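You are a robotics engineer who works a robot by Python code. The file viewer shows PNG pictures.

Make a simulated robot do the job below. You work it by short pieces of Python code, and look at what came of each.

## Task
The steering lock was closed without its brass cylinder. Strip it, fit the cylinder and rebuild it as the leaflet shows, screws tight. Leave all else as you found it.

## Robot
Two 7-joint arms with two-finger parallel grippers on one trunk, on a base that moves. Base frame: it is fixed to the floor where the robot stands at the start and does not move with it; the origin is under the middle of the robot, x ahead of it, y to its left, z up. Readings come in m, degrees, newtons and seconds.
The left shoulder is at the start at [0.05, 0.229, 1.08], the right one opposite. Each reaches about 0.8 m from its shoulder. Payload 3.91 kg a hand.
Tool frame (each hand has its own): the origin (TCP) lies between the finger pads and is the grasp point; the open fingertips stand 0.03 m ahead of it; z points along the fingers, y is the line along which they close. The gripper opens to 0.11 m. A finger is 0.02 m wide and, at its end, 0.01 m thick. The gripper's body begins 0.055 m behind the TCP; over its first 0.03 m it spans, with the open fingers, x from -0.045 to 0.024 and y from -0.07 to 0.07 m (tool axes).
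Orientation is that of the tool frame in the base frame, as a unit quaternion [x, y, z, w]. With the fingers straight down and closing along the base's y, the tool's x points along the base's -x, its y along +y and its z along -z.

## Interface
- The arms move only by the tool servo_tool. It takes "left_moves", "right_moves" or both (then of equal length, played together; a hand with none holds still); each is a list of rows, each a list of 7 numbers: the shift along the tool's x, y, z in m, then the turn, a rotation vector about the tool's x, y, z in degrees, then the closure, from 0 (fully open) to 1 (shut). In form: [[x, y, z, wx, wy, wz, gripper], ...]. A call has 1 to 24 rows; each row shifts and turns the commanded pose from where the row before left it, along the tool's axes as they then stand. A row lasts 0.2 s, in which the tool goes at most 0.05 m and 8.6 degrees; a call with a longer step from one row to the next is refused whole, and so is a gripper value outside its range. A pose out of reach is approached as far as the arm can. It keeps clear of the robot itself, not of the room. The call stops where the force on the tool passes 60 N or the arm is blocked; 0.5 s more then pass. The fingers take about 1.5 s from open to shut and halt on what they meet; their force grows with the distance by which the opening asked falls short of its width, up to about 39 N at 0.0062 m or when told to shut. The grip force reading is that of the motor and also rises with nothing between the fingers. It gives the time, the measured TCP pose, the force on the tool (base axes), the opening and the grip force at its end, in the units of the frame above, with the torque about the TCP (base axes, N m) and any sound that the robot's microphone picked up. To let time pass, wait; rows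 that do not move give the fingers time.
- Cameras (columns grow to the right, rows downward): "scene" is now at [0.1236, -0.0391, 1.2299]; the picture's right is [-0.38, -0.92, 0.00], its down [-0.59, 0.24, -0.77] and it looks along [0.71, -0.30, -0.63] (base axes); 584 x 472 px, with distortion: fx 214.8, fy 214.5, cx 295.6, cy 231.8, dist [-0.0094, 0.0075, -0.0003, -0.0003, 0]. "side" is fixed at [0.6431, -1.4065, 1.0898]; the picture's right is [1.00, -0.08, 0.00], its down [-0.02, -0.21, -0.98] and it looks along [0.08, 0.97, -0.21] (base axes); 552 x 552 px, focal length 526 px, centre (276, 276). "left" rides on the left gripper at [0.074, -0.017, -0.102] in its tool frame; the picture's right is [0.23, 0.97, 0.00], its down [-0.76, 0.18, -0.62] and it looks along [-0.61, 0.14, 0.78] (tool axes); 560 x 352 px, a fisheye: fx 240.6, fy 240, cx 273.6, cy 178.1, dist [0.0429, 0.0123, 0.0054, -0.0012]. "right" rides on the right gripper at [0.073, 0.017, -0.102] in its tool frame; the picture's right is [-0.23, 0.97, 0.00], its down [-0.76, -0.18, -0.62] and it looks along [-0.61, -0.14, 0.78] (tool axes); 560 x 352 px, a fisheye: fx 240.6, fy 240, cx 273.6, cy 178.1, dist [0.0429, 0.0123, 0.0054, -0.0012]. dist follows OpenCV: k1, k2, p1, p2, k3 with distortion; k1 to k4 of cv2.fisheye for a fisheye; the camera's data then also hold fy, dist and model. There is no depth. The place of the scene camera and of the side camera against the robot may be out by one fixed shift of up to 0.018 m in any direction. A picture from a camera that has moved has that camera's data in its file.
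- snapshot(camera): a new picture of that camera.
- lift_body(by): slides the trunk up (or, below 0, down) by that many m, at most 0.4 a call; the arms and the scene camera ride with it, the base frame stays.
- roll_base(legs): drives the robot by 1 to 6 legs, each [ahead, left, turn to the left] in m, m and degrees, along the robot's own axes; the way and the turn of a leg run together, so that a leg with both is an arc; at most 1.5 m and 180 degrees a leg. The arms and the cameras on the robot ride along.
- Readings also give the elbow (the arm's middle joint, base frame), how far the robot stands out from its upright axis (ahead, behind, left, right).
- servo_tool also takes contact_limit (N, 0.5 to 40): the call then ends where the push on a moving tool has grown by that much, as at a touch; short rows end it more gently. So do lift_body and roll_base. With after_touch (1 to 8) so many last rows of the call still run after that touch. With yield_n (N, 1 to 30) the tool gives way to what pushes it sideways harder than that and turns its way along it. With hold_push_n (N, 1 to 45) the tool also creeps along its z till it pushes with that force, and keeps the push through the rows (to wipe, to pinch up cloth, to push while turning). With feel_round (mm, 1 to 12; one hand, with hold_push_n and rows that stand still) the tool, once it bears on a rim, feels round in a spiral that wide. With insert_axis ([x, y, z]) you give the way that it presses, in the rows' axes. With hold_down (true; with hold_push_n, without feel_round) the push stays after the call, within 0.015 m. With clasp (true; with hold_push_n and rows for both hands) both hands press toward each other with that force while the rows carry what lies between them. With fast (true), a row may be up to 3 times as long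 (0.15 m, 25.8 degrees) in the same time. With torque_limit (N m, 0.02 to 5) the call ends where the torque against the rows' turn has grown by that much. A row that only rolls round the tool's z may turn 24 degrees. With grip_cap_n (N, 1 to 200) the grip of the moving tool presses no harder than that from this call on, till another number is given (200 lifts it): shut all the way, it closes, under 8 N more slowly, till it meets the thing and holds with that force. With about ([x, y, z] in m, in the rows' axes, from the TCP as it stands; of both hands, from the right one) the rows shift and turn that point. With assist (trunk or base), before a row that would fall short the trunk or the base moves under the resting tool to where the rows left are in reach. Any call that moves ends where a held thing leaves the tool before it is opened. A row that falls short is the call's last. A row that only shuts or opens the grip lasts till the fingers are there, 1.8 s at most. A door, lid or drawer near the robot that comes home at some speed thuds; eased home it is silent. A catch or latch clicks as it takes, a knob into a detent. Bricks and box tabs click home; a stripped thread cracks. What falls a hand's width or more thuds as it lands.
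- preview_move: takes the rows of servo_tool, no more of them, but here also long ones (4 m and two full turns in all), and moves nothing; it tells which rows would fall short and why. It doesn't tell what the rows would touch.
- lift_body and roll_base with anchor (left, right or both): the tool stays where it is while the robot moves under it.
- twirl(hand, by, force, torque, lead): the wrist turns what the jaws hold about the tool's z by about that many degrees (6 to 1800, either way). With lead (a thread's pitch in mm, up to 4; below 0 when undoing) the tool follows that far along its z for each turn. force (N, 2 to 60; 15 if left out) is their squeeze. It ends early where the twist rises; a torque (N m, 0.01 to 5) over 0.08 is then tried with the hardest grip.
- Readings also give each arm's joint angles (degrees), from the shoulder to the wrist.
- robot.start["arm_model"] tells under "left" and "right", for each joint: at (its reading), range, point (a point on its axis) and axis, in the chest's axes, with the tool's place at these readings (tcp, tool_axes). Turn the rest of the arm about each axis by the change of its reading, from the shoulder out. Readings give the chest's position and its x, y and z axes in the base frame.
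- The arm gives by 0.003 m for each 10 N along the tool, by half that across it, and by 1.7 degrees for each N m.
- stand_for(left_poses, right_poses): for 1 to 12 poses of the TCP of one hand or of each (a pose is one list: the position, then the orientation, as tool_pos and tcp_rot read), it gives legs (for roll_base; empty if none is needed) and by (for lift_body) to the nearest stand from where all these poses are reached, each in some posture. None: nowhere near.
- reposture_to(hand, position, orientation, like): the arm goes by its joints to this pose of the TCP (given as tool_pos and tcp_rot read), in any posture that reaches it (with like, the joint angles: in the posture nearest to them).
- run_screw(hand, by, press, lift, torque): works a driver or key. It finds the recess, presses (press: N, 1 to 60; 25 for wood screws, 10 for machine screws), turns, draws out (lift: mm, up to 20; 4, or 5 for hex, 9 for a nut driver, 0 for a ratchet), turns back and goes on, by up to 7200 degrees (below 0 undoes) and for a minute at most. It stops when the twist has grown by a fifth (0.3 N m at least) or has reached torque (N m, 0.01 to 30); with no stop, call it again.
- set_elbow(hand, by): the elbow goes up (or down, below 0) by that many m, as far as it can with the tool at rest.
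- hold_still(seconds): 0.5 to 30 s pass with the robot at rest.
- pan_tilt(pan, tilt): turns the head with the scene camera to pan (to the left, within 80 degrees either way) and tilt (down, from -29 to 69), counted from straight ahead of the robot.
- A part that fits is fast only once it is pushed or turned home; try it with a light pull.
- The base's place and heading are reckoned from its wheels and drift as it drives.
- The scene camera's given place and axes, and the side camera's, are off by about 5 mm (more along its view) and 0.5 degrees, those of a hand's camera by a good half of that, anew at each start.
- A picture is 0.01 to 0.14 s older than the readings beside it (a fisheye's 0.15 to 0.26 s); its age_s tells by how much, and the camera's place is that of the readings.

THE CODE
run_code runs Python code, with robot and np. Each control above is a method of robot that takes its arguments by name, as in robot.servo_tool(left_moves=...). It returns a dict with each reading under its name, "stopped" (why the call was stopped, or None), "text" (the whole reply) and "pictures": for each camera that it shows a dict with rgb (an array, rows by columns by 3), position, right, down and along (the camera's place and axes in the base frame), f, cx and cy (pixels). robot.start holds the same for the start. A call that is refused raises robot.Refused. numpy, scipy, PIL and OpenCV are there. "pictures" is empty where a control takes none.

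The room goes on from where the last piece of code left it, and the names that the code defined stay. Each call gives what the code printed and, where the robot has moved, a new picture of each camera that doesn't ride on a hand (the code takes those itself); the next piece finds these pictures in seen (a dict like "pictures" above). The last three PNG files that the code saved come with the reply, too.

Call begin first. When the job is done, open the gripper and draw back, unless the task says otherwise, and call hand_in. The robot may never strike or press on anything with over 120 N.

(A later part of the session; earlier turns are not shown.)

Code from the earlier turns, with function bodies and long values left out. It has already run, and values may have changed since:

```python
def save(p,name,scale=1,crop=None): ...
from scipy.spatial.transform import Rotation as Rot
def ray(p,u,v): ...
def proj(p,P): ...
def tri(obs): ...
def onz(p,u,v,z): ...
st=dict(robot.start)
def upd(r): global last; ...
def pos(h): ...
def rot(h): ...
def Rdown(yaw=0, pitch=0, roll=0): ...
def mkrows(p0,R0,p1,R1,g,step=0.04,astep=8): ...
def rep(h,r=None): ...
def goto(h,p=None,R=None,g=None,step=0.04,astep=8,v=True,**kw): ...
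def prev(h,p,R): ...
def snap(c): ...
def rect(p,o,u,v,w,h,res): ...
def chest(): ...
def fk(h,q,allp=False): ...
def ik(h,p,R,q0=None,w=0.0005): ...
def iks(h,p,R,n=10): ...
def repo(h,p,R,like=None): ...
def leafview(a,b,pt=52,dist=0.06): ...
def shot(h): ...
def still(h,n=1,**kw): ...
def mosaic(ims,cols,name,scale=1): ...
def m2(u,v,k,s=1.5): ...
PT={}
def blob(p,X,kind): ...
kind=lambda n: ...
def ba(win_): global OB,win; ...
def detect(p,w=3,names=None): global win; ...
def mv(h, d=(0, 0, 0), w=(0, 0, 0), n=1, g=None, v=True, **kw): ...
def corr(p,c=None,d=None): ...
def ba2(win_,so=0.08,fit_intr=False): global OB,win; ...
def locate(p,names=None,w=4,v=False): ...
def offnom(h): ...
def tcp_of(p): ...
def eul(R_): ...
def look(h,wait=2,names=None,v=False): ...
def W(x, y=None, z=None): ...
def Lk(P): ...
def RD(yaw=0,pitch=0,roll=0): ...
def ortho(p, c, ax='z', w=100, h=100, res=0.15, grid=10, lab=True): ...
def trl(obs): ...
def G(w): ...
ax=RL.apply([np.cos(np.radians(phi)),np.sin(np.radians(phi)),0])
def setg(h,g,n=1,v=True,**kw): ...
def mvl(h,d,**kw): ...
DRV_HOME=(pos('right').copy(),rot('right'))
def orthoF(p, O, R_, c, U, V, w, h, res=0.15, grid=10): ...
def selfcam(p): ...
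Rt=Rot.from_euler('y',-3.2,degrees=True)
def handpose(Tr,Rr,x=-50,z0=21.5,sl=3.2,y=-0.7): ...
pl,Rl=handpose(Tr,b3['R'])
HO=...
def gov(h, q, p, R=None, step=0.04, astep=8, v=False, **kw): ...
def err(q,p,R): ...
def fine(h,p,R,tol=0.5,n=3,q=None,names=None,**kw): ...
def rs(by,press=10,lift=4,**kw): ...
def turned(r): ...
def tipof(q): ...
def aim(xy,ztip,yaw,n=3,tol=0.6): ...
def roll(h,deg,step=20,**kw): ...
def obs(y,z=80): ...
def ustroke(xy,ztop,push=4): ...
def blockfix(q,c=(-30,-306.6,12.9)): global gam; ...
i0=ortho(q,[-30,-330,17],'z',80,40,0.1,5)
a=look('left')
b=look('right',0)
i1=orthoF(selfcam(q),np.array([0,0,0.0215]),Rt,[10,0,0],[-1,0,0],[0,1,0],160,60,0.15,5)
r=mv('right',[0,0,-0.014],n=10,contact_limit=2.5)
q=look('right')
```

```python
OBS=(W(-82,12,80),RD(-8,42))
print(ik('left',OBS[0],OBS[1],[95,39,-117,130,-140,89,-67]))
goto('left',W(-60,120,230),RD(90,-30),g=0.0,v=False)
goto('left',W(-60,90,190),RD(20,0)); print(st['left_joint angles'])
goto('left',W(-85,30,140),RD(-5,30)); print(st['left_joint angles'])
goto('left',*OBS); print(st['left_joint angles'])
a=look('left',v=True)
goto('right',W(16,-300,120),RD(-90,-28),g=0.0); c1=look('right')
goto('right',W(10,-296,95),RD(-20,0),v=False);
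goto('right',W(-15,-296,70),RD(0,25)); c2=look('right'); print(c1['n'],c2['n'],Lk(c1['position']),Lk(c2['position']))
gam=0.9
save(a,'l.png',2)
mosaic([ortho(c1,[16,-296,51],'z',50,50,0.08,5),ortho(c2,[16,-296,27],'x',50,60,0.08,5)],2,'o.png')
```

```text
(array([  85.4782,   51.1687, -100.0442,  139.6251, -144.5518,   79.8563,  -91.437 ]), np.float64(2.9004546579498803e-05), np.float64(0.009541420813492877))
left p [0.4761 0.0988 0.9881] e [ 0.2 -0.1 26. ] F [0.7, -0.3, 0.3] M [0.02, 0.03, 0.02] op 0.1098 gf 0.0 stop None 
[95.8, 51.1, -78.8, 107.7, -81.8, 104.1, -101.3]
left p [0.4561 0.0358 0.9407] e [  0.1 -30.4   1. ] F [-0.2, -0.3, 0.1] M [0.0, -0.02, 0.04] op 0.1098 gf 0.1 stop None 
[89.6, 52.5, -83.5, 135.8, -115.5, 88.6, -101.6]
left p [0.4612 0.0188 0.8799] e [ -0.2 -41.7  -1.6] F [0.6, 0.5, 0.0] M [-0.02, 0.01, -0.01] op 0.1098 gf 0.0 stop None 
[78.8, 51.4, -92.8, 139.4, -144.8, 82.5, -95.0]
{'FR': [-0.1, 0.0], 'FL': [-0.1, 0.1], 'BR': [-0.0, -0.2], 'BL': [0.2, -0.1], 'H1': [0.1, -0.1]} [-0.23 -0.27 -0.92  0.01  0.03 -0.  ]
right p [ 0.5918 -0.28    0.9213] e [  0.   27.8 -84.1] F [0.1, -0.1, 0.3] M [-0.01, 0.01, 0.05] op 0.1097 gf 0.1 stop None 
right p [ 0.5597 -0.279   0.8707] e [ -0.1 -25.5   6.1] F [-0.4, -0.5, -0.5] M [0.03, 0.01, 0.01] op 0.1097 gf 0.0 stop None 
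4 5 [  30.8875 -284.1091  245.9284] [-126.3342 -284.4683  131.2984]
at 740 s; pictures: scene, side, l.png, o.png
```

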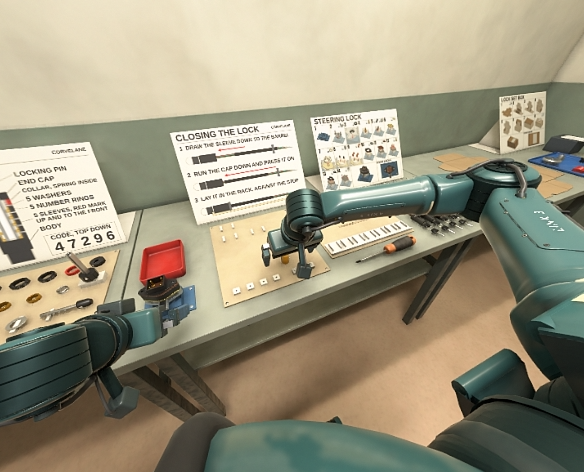

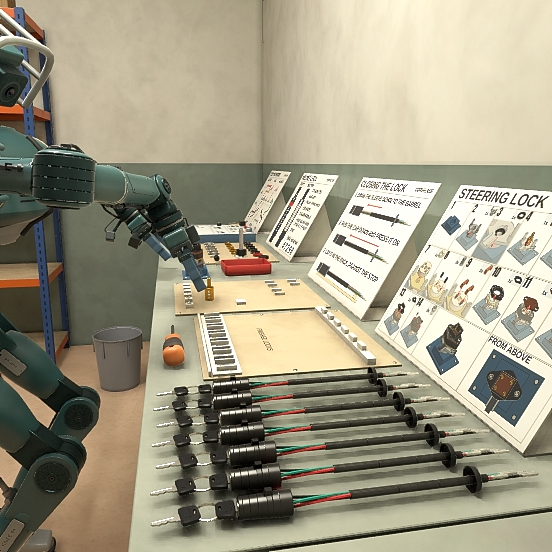

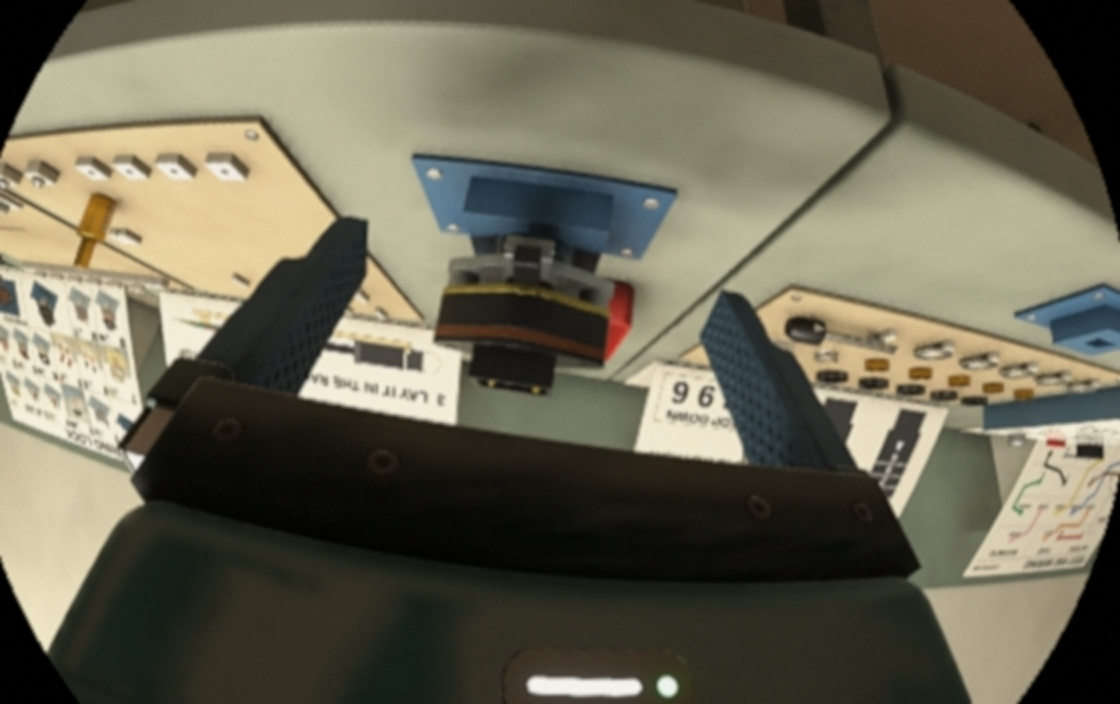

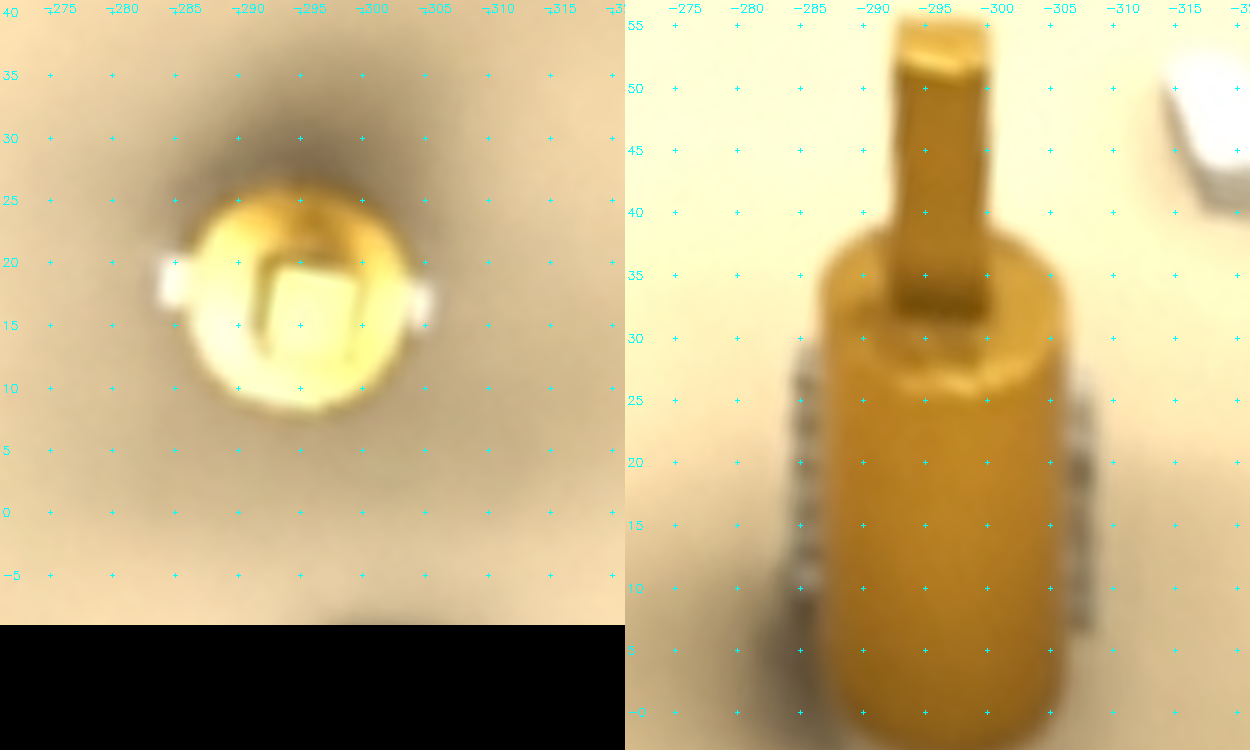

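```python
goto('right',W(-10,-296,130),RD(-30,10),v=False)
goto('right',W(20,-200,160),RD(-150,0),v=False)
goto('right',W(0,-10,150),RD(-180,0),g=G(48)); print(st['right_joint angles'])
q=fine('right',W(-0.8,0,122),RD(-180),tol=0.6)
gam=0.7
save(q,'r.png',2); save(ortho(q,[0,0,84],'z',90,60,0.1,5),'o.png')
```

```text
right p [0.5455 0.0065 0.9484] e [   0.4    0.2 -174.2] F [-0.1, -0.7, -0.7] M [0.01, 0.01, 0.0] op 0.0484 gf 0.0 stop None 
[94.6, -13.5, -86.1, 51.2, -88.5, 95.3, 64.5]
right fine err [-0.14 -0.15 -0.03] [-0.21 -0.12  0.01] n 6 it 1
at 748 s; pictures: scene, side, r.png, o.png
```

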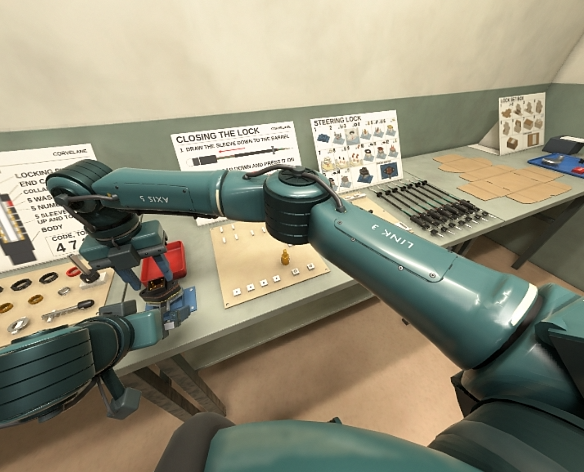

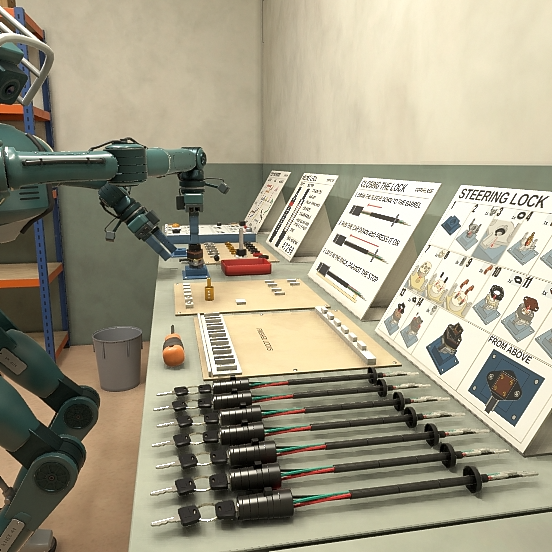

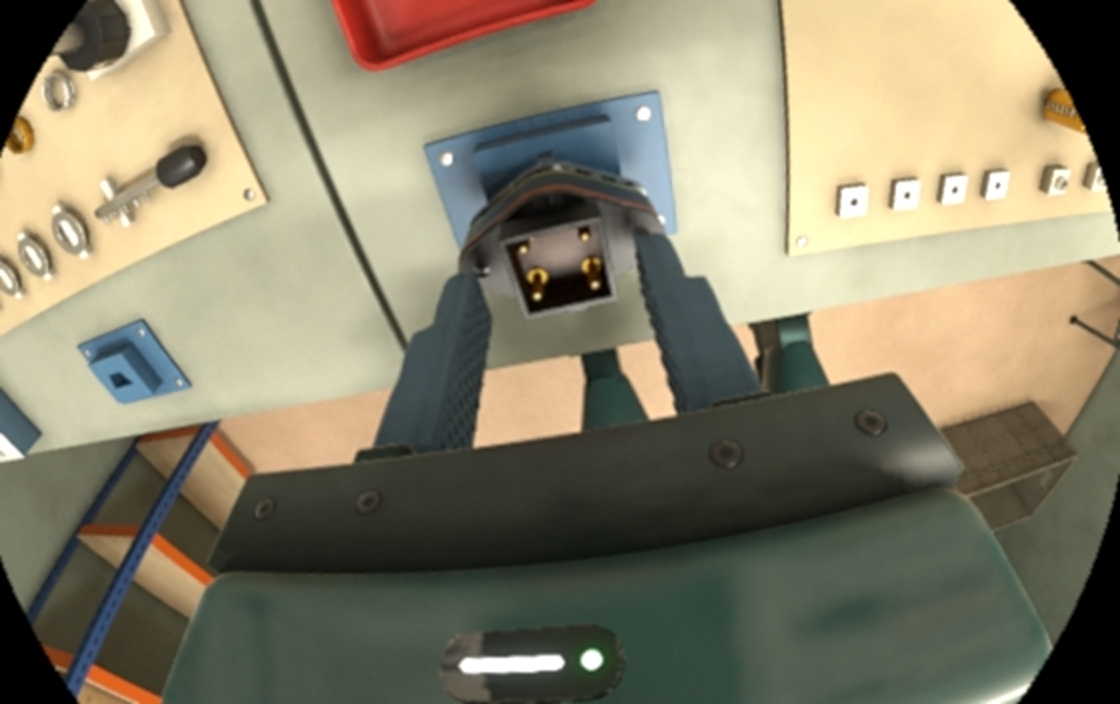

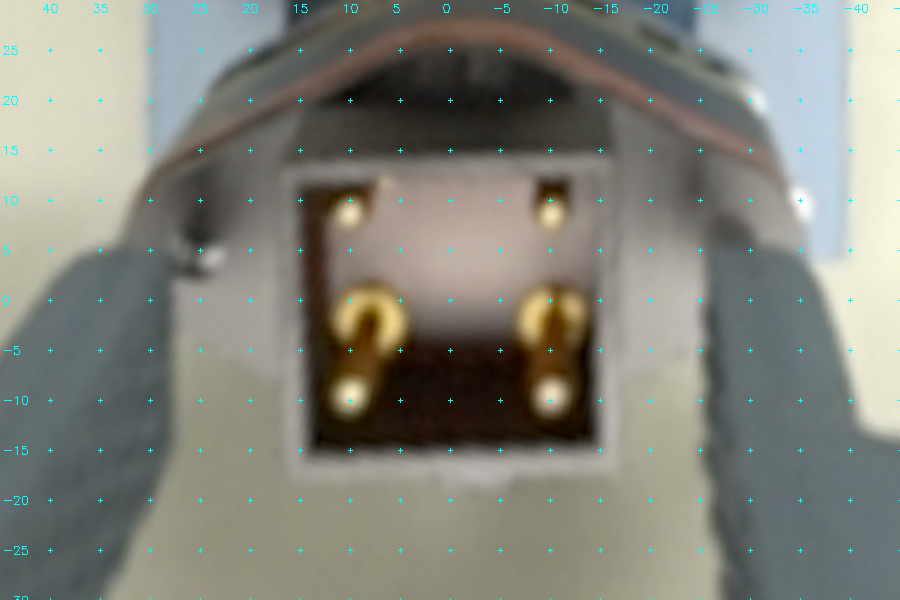

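```python
gov('right',q,W(-1.3,0,106),RD(-178.5),step=0.004,contact_limit=3,v=True)
setg('right',G(38),v=False); setg('right',1.0,2,grip_cap_n=15)
q0=look('right'); print(Lk(q0['T']),eul(q0['R']))
r=mvl('right',[0.5,0,5],n=5,contact_limit=3); q1=look('right'); a1=look('left',0)
r=mvl('right',[0,0,20],n=8,contact_limit=3); q2=look('right'); a2=look('left',0); print(Lk(q2['T']))
mosaic([ortho(a,[0,0,72],'x',100,60,0.12,5) for a in(a1,a2)],2,'o.png'); mosaic([x['rgb'][40:200,190:370] for x in(q0,q1,q2)],3,'r.png',3.4)
```

```text
right p [0.5437 0.016  0.904 ] e [  -0.    -0.5 -172.7] F [-0.5, 0.9, 0.6] M [-0.01, 0.02, -0.01] op 0.0484 gf 0.2 stop None 
right p [0.5436 0.0161 0.904 ] e [  -0.    -0.5 -172.7] F [0.6, -1.0, 0.0] M [0.01, -0.01, -0.01] op 0.0327 gf 14.3 stop None 
[ -1.4668   0.1615 105.4818] [  -0.0638   -0.3902 -172.5724]
right p [0.5437 0.0156 0.9114] e [  -0.    -0.5 -172.7] F [0.0, 0.3, 0.8] M [0.01, -0.02, 0.01] op 0.0327 gf 14.2 stop None 
right p [0.5443 0.0155 0.9315] e [  -0.    -0.3 -172.7] F [0.1, 0.0, -0.3] M [0.0, 0.0, -0.03] op 0.0327 gf 13.3 stop None 
[ -1.2669  -0.1521 131.0753]
at 756 s; pictures: scene, side, o.png, r.png
```

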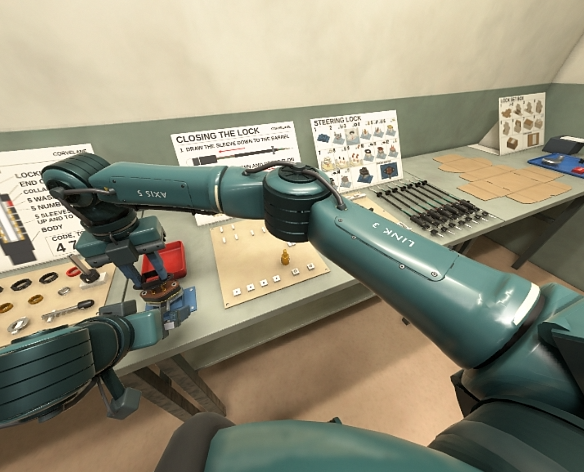

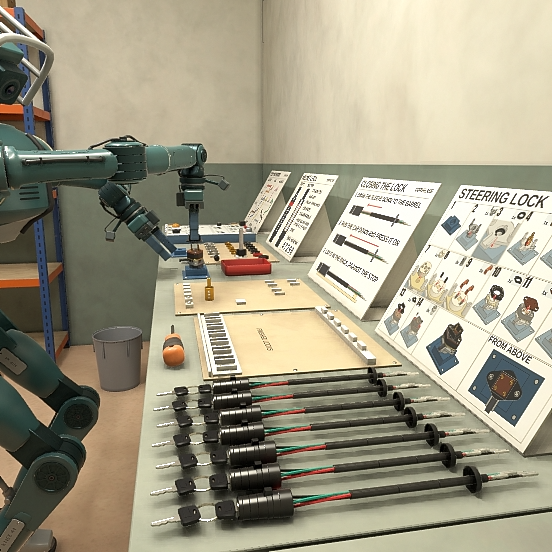

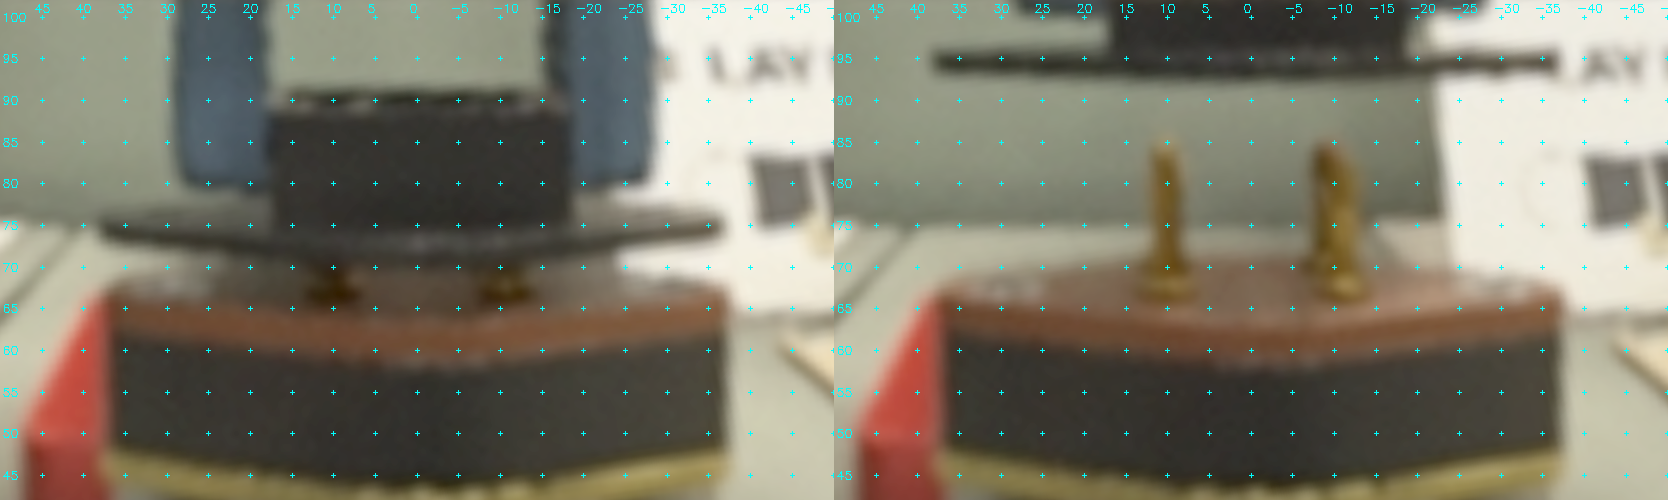

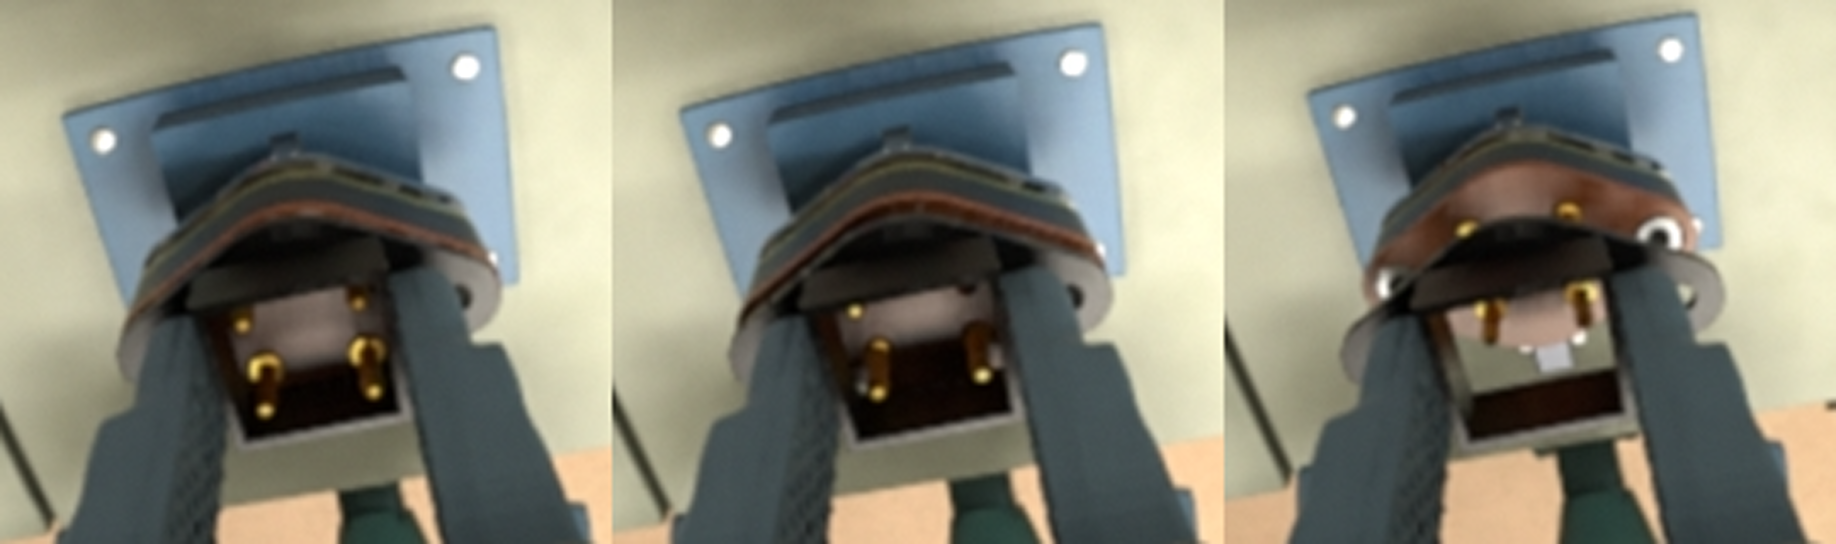

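```python
PARK={}
def park(name,xy,z,yaw=-180,openw=50,lim=2.0,zt=135,hover=7):
    p=Lk(pos('right')); 
    if p[2]<zt-3: mvl('right',[0,0,zt-p[2]],n=3,v=False)
    goto('right',W(*xy,zt),RD(yaw),step=0.025,astep=6,v=False)
    goto('right',W(*xy,z+hover+6),RD(yaw),step=0.02,v=False)
    q=fine('right',W(*xy,z+hover),RD(yaw),tol=1.0,n=2)
    r=mvl('right',[0,0,-hover-4],n=14,contact_limit=lim)
    q=look('right',3); print('down',Lk(q['T']).round(1),Lk(pos('right')).round(1),eul(q['R']).round(2),st['right_mean force'],q['n'],st['right_joint angles'])
    PARK[name]=dict(q=q,T=q['T'],R=q['R'],w=st['right_opening'])
    return r
def release(w,up=30):
    setg('right',G(st['right_opening']*1000+4),v=False); setg('right',G(w),2,v=False); mvl('right',[0,0,up],n=max(3,int(up/8)),v=False)
    return look('right')
r=park('cover',(110,-262),41)
```

```text
right fine err [ 2.42  0.13 -0.05] [-0.06 -0.1  -0.04] n 0 it 2
right p [ 0.6826 -0.2319  0.8413] e [  -0.1   -0.3 -174. ] F [0.1, 0.0, 0.2] M [-0.04, 0.01, 0.0] op 0.0327 gf 14.3 stop stopped in row 11 (right hand): the force on the tool changed by as much as was asked; the commanded pose now lies on the row's line, as far along as the tool got 
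down [ 112.2 -263.1   41.2] [ 111.3 -260.7   41.3] [  -0.12   -0.34 -173.91] [0.09, -0.29, -0.04] 0 [84.4, 14.7, -90.1, 50.8, -93.0, 85.6, 35.6]
at 767 s; pictures: scene, side
```

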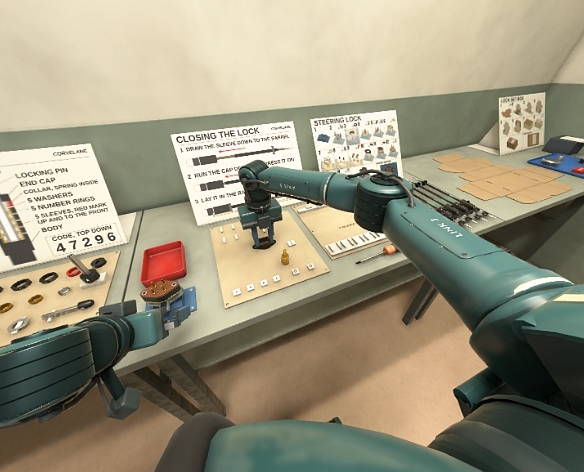

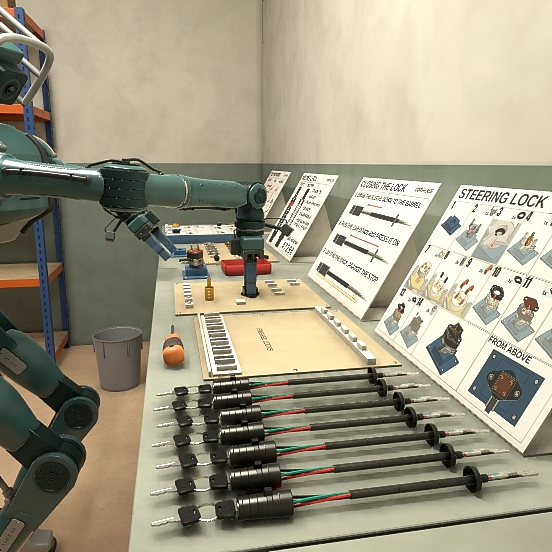

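```python
q=release(50,40); gam=0.8
i1=ortho(q,[112,-262,5.5],'z',100,70,0.14,10)
goto('right',W(60,-200,150),RD(-180),v=False)
goto('right',W(0,-10,150),RD(-180,0),g=G(90),v=False)
q=fine('right',W(0,0,122),RD(-180),tol=0.7)
mosaic([i1,ortho(q,[0,0,67.5],'z',100,70,0.14,5)],2,'o.png')
```

```text
right fine err [-0.58 -0.48 -0.19] [-0.03 -0.08 -0.08] n 6 it 3
at 776 s; pictures: scene, side, o.png
```

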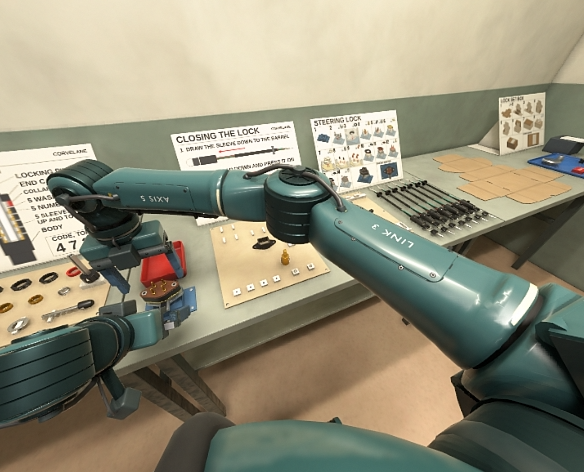

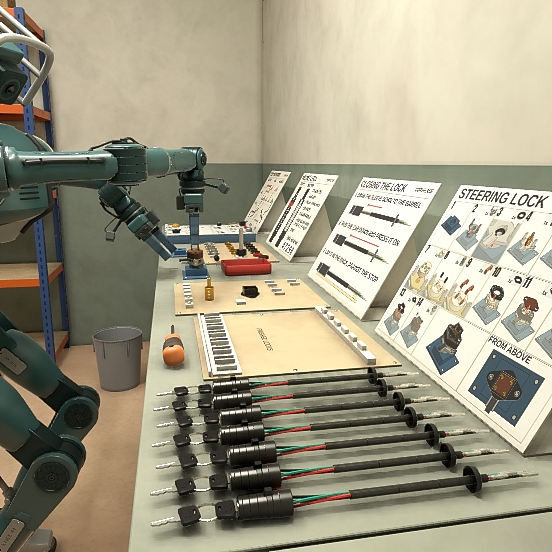

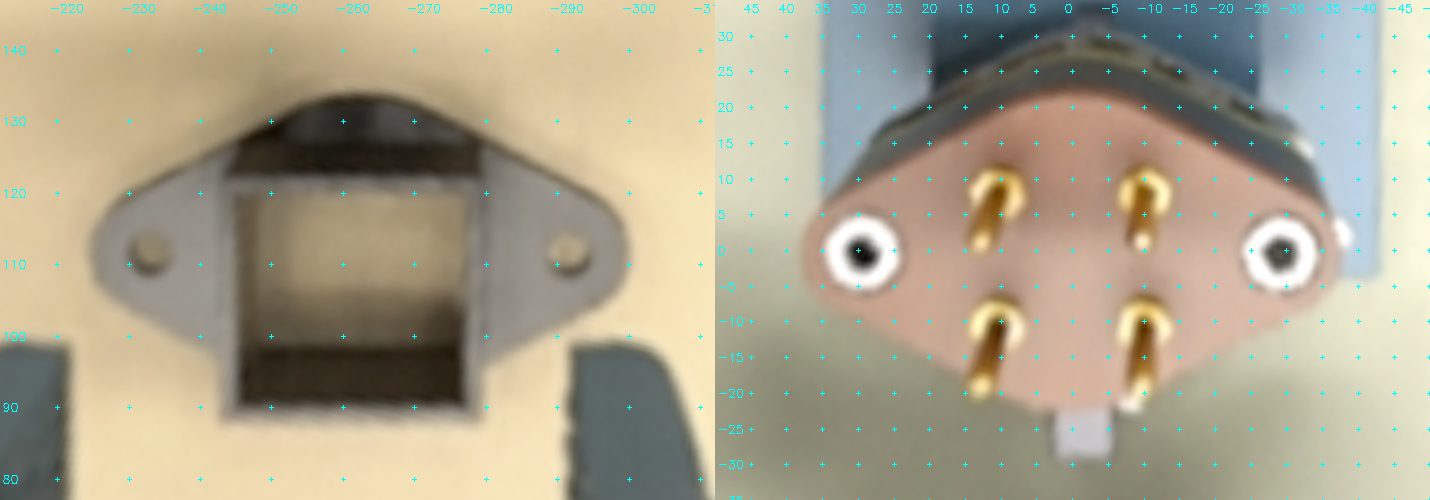

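```python
setg('right',G(86),v=False)
gov('right',q,W(-0.3,0,99),RD(-180),step=0.005,contact_limit=3)
q=look('right'); mvl('right',np.array([-0.3,0,94.8])-Lk(q['T']),n=3,contact_limit=3)
q=look('right'); a=look('left',0); print(Lk(q['T']),eul(q['R']),Lk(pos('right')))
save(ortho(a,[-10,0,70],'x',120,50,0.1,5),'o.png')
```

```text
right p [0.5447 0.0172 0.8938] e [   0.     0.1 -173.9] F [1.0, -0.2, -1.0] M [0.03, 0.04, -0.02] op 0.086 gf 0.1 stop None 
[-0.4235  0.0151 94.834 ] [  -0.0116    0.1177 -174.0009] [ 0.3675  1.57   93.9   ]
at 780 s; pictures: scene, side, o.png
```

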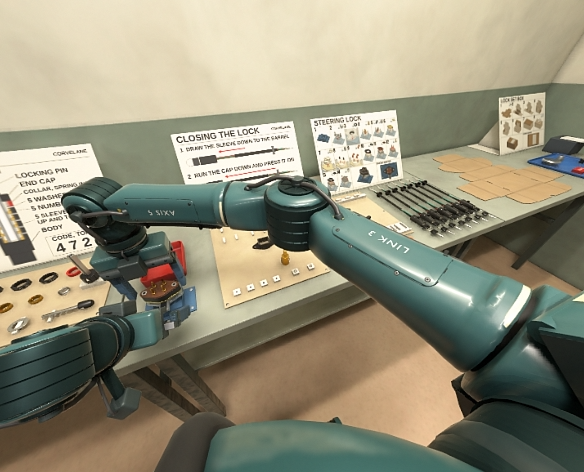

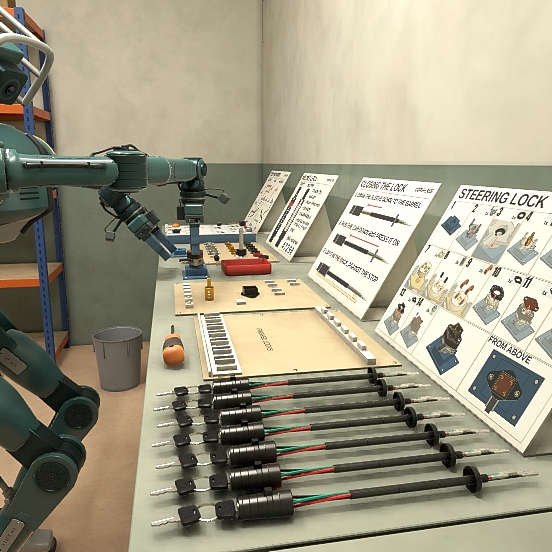

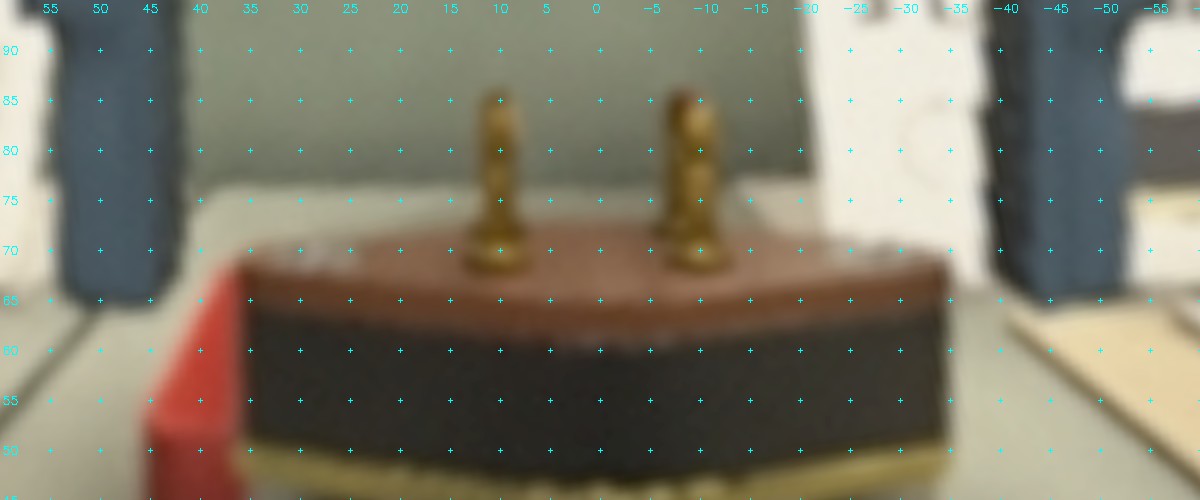

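```python
setg('right',G(79),v=False); setg('right',1.0,2,grip_cap_n=20)
q0=look('right'); print(Lk(q0['T']),eul(q0['R'])); rep('right')
r=mvl('right',[0,0,3],n=5,contact_limit=3); q1=look('right',3); a1=look('left',0); print(Lk(q1['T']),st['right_mean force'])
save(ortho(a1,[0,0,66],'x',120,60,0.1,5),'o.png')
```

```text
right p [0.5446 0.0173 0.894 ] e [   0.     0.1 -173.9] F [0.8, -0.3, 0.7] M [-0.01, -0.02, 0.0] op 0.0736 gf 18.4 stop None 
[-0.4096  0.0448 94.9765] [  -0.0265    0.1223 -173.9974]
right p [0.5446 0.0172 0.894 ] e [   0.     0.1 -173.9] F [0.5, 0.3, 0.2] M [0.04, 0.01, 0.0] op 0.0736 gf 18.4 stop None 
right p [0.5451 0.0156 0.8963] e [   0.1    0.1 -173.9] F [0.1, 0.2, 0.1] M [-0.01, 0.03, -0.01] op 0.0736 gf 18.8 stop None 
[-0.0578  0.1653 97.2424] [-0.07, 0.14, -0.19]
at 784 s; pictures: scene, side, o.png
```

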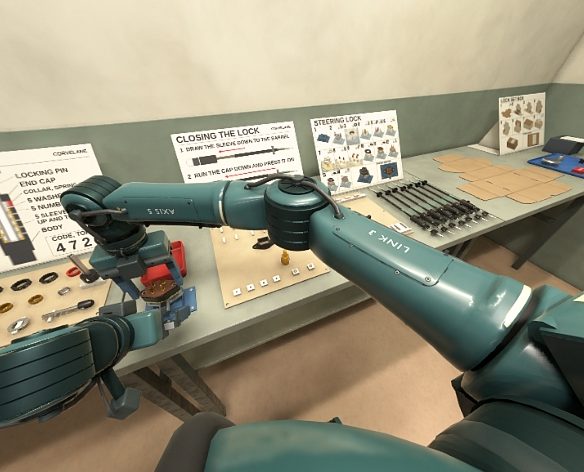

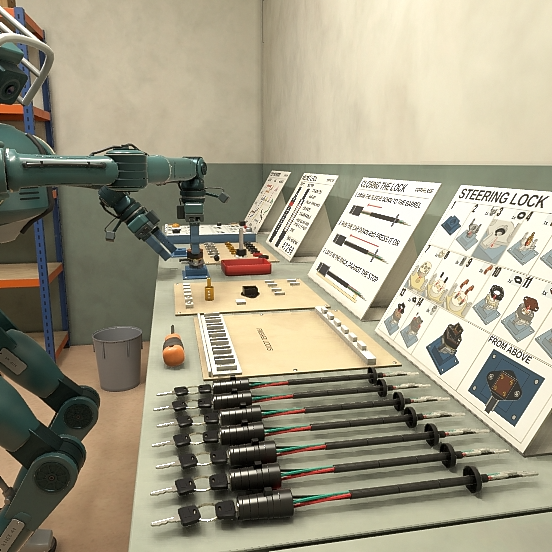

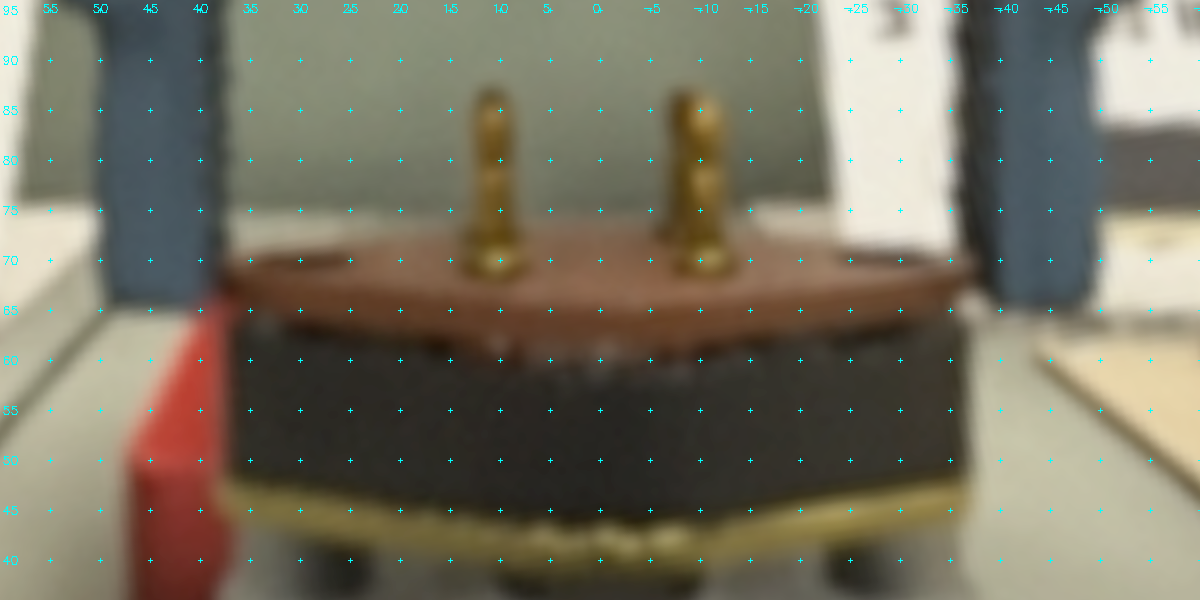

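```python
r=mvl('right',[0,0,7],n=7,contact_limit=3)
r=mvl('right',[0,0,22],n=8,contact_limit=3); q1=look('right',3); a1=look('left',0); print(Lk(q1['T']),st['right_mean force'])
save(ortho(a1,[0,0,76],'x',120,64,0.1,5),'o.png'); save(q1,'r.png',5,(180,40,380,200))
```

```text
right p [0.5457 0.0168 0.9057] e [   0.     0.2 -173.9] F [-0.4, -0.2, 0.4] M [0.03, 0.0, 0.01] op 0.0736 gf 18.2 stop None 
right p [0.5451 0.0165 0.9262] e [   0.1    0.1 -173.9] F [1.1, -0.6, -0.8] M [0.0, -0.02, 0.0] op 0.0736 gf 19.1 stop None 
[  0.1902   0.2283 125.9757] [-0.27, 0.05, 0.12]
at 789 s; pictures: scene, side, o.png, r.png
```

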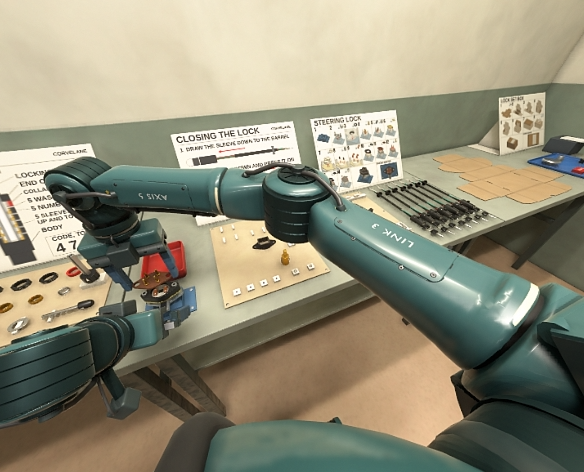

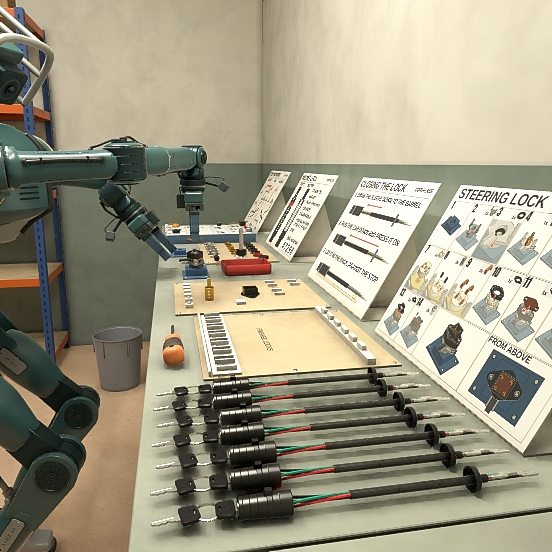

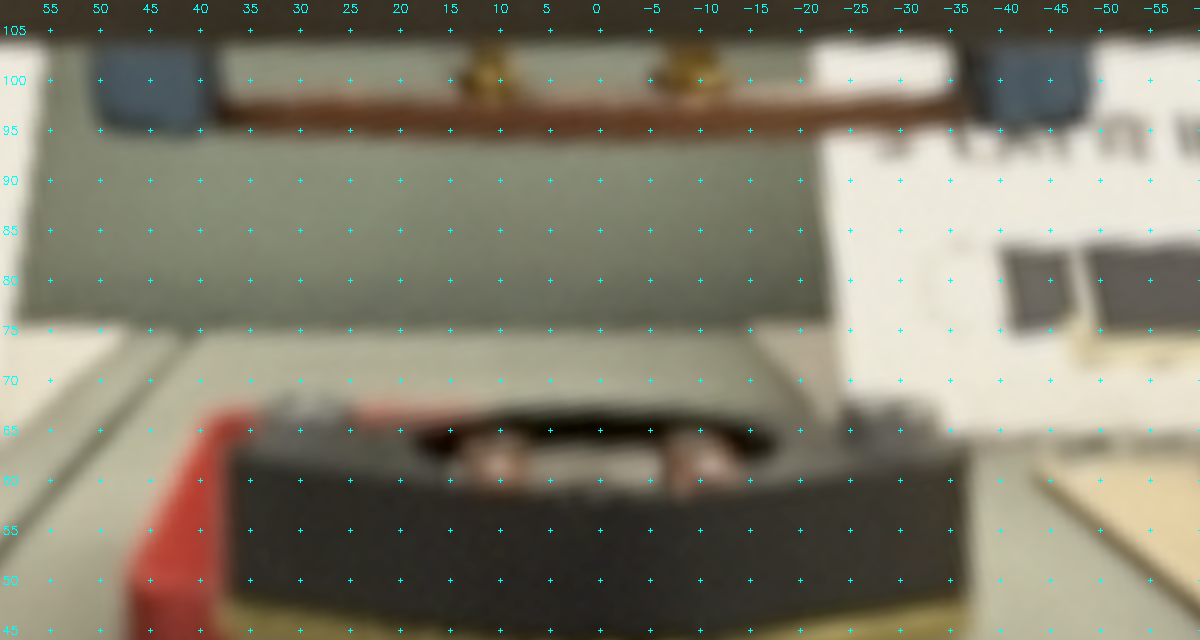

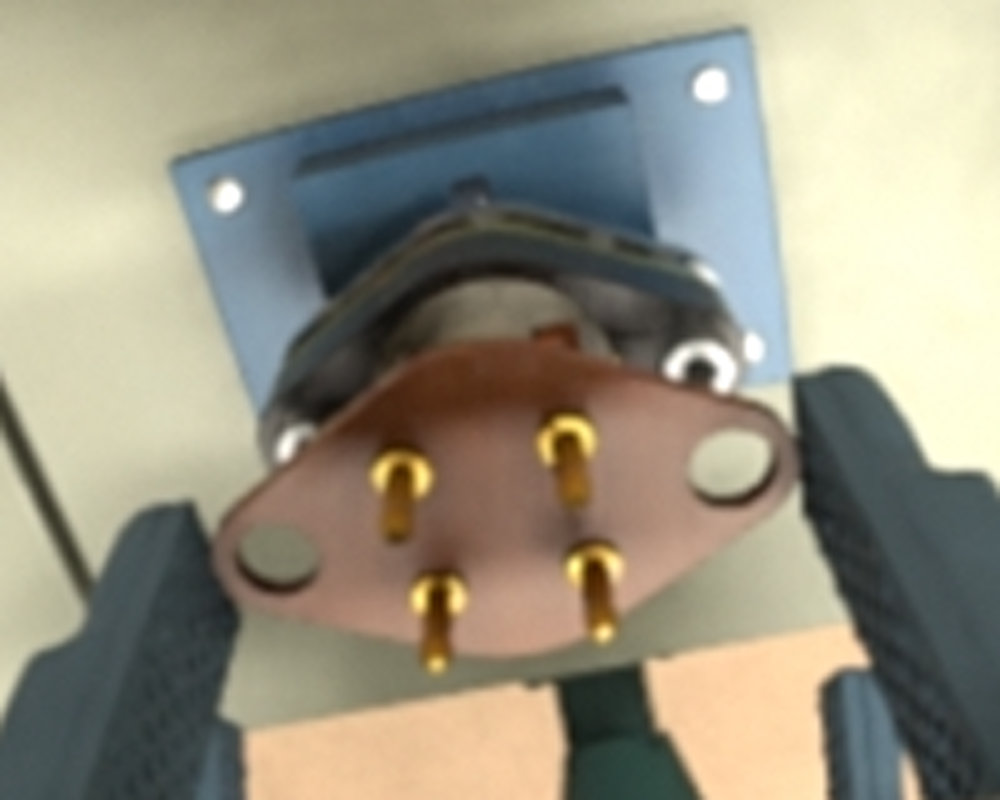

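```python
INHAND_BROWN=q1
r=park('brown',(100,-160),34.8)
```

```text
right fine err [ 0.87  0.21 -0.98] [ 0.03 -0.15  0.02] n 0 it 1
right p [ 0.659  -0.133   0.8351] e [   0.     0.3 -173.9] F [-0.4, -1.2, 0.6] M [0.01, 0.04, 0.01] op 0.0736 gf 19.3 stop stopped in row 10 (right hand): the force on the tool changed by as much as was asked; the commanded pose now lies on the row's line, as far along as the tool got 
down [ 100.3 -159.3   35. ] [  98.3 -159.9   35.1] [  -0.01    0.14 -173.96] [-0.3, 0.17, 0.28] 0 [84.2, 0.6, -91.7, 43.1, -92.9, 84.4, 42.0]
at 798 s; pictures: scene, side
```

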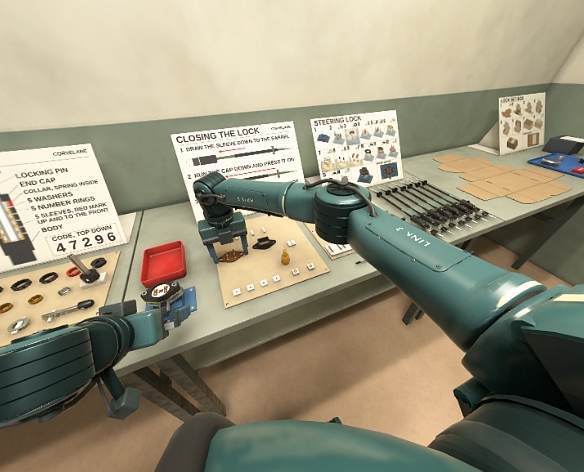

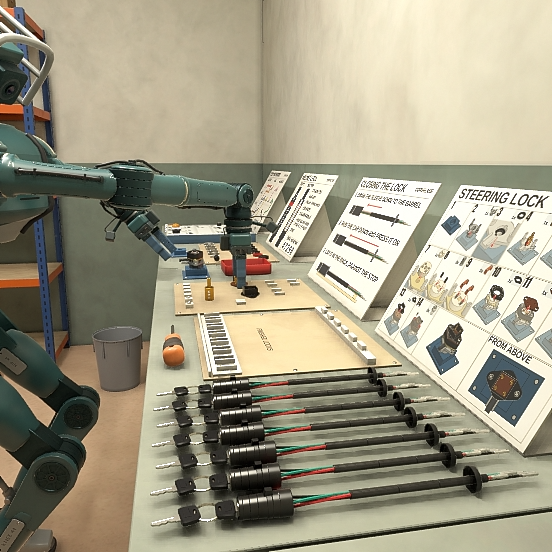

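```python
q=release(86,45)
i1=ortho(q,[100,-160,7.3],'z',100,70,0.14,10)
goto('right',W(60,-130,150),RD(-180),v=False)
goto('right',W(0,-10,150),RD(-180,0),g=G(90),v=False)
goto('right',W(-25,0,135),RD(-180,-20),v=False); t1=look('right'); print(Lk(t1['position']))
goto('right',W(0,0,122),RD(-180),v=False)
q=fine('right',W(0,0,112),RD(-180),tol=0.7)
mosaic([i1,ortho(q,[0,0,63],'z',100,70,0.14,5)],2,'o.png'); save(ortho(t1,[0,0,61],'z',90,60,0.07,5),'o2.png')
```

```text
[  6.8866 -13.9627 257.1092]
right fine err [-0.61  0.13  0.15] [-0.15 -0.25 -0.02] n 6 it 1
at 808 s; pictures: scene, side, o.png, o2.png
```

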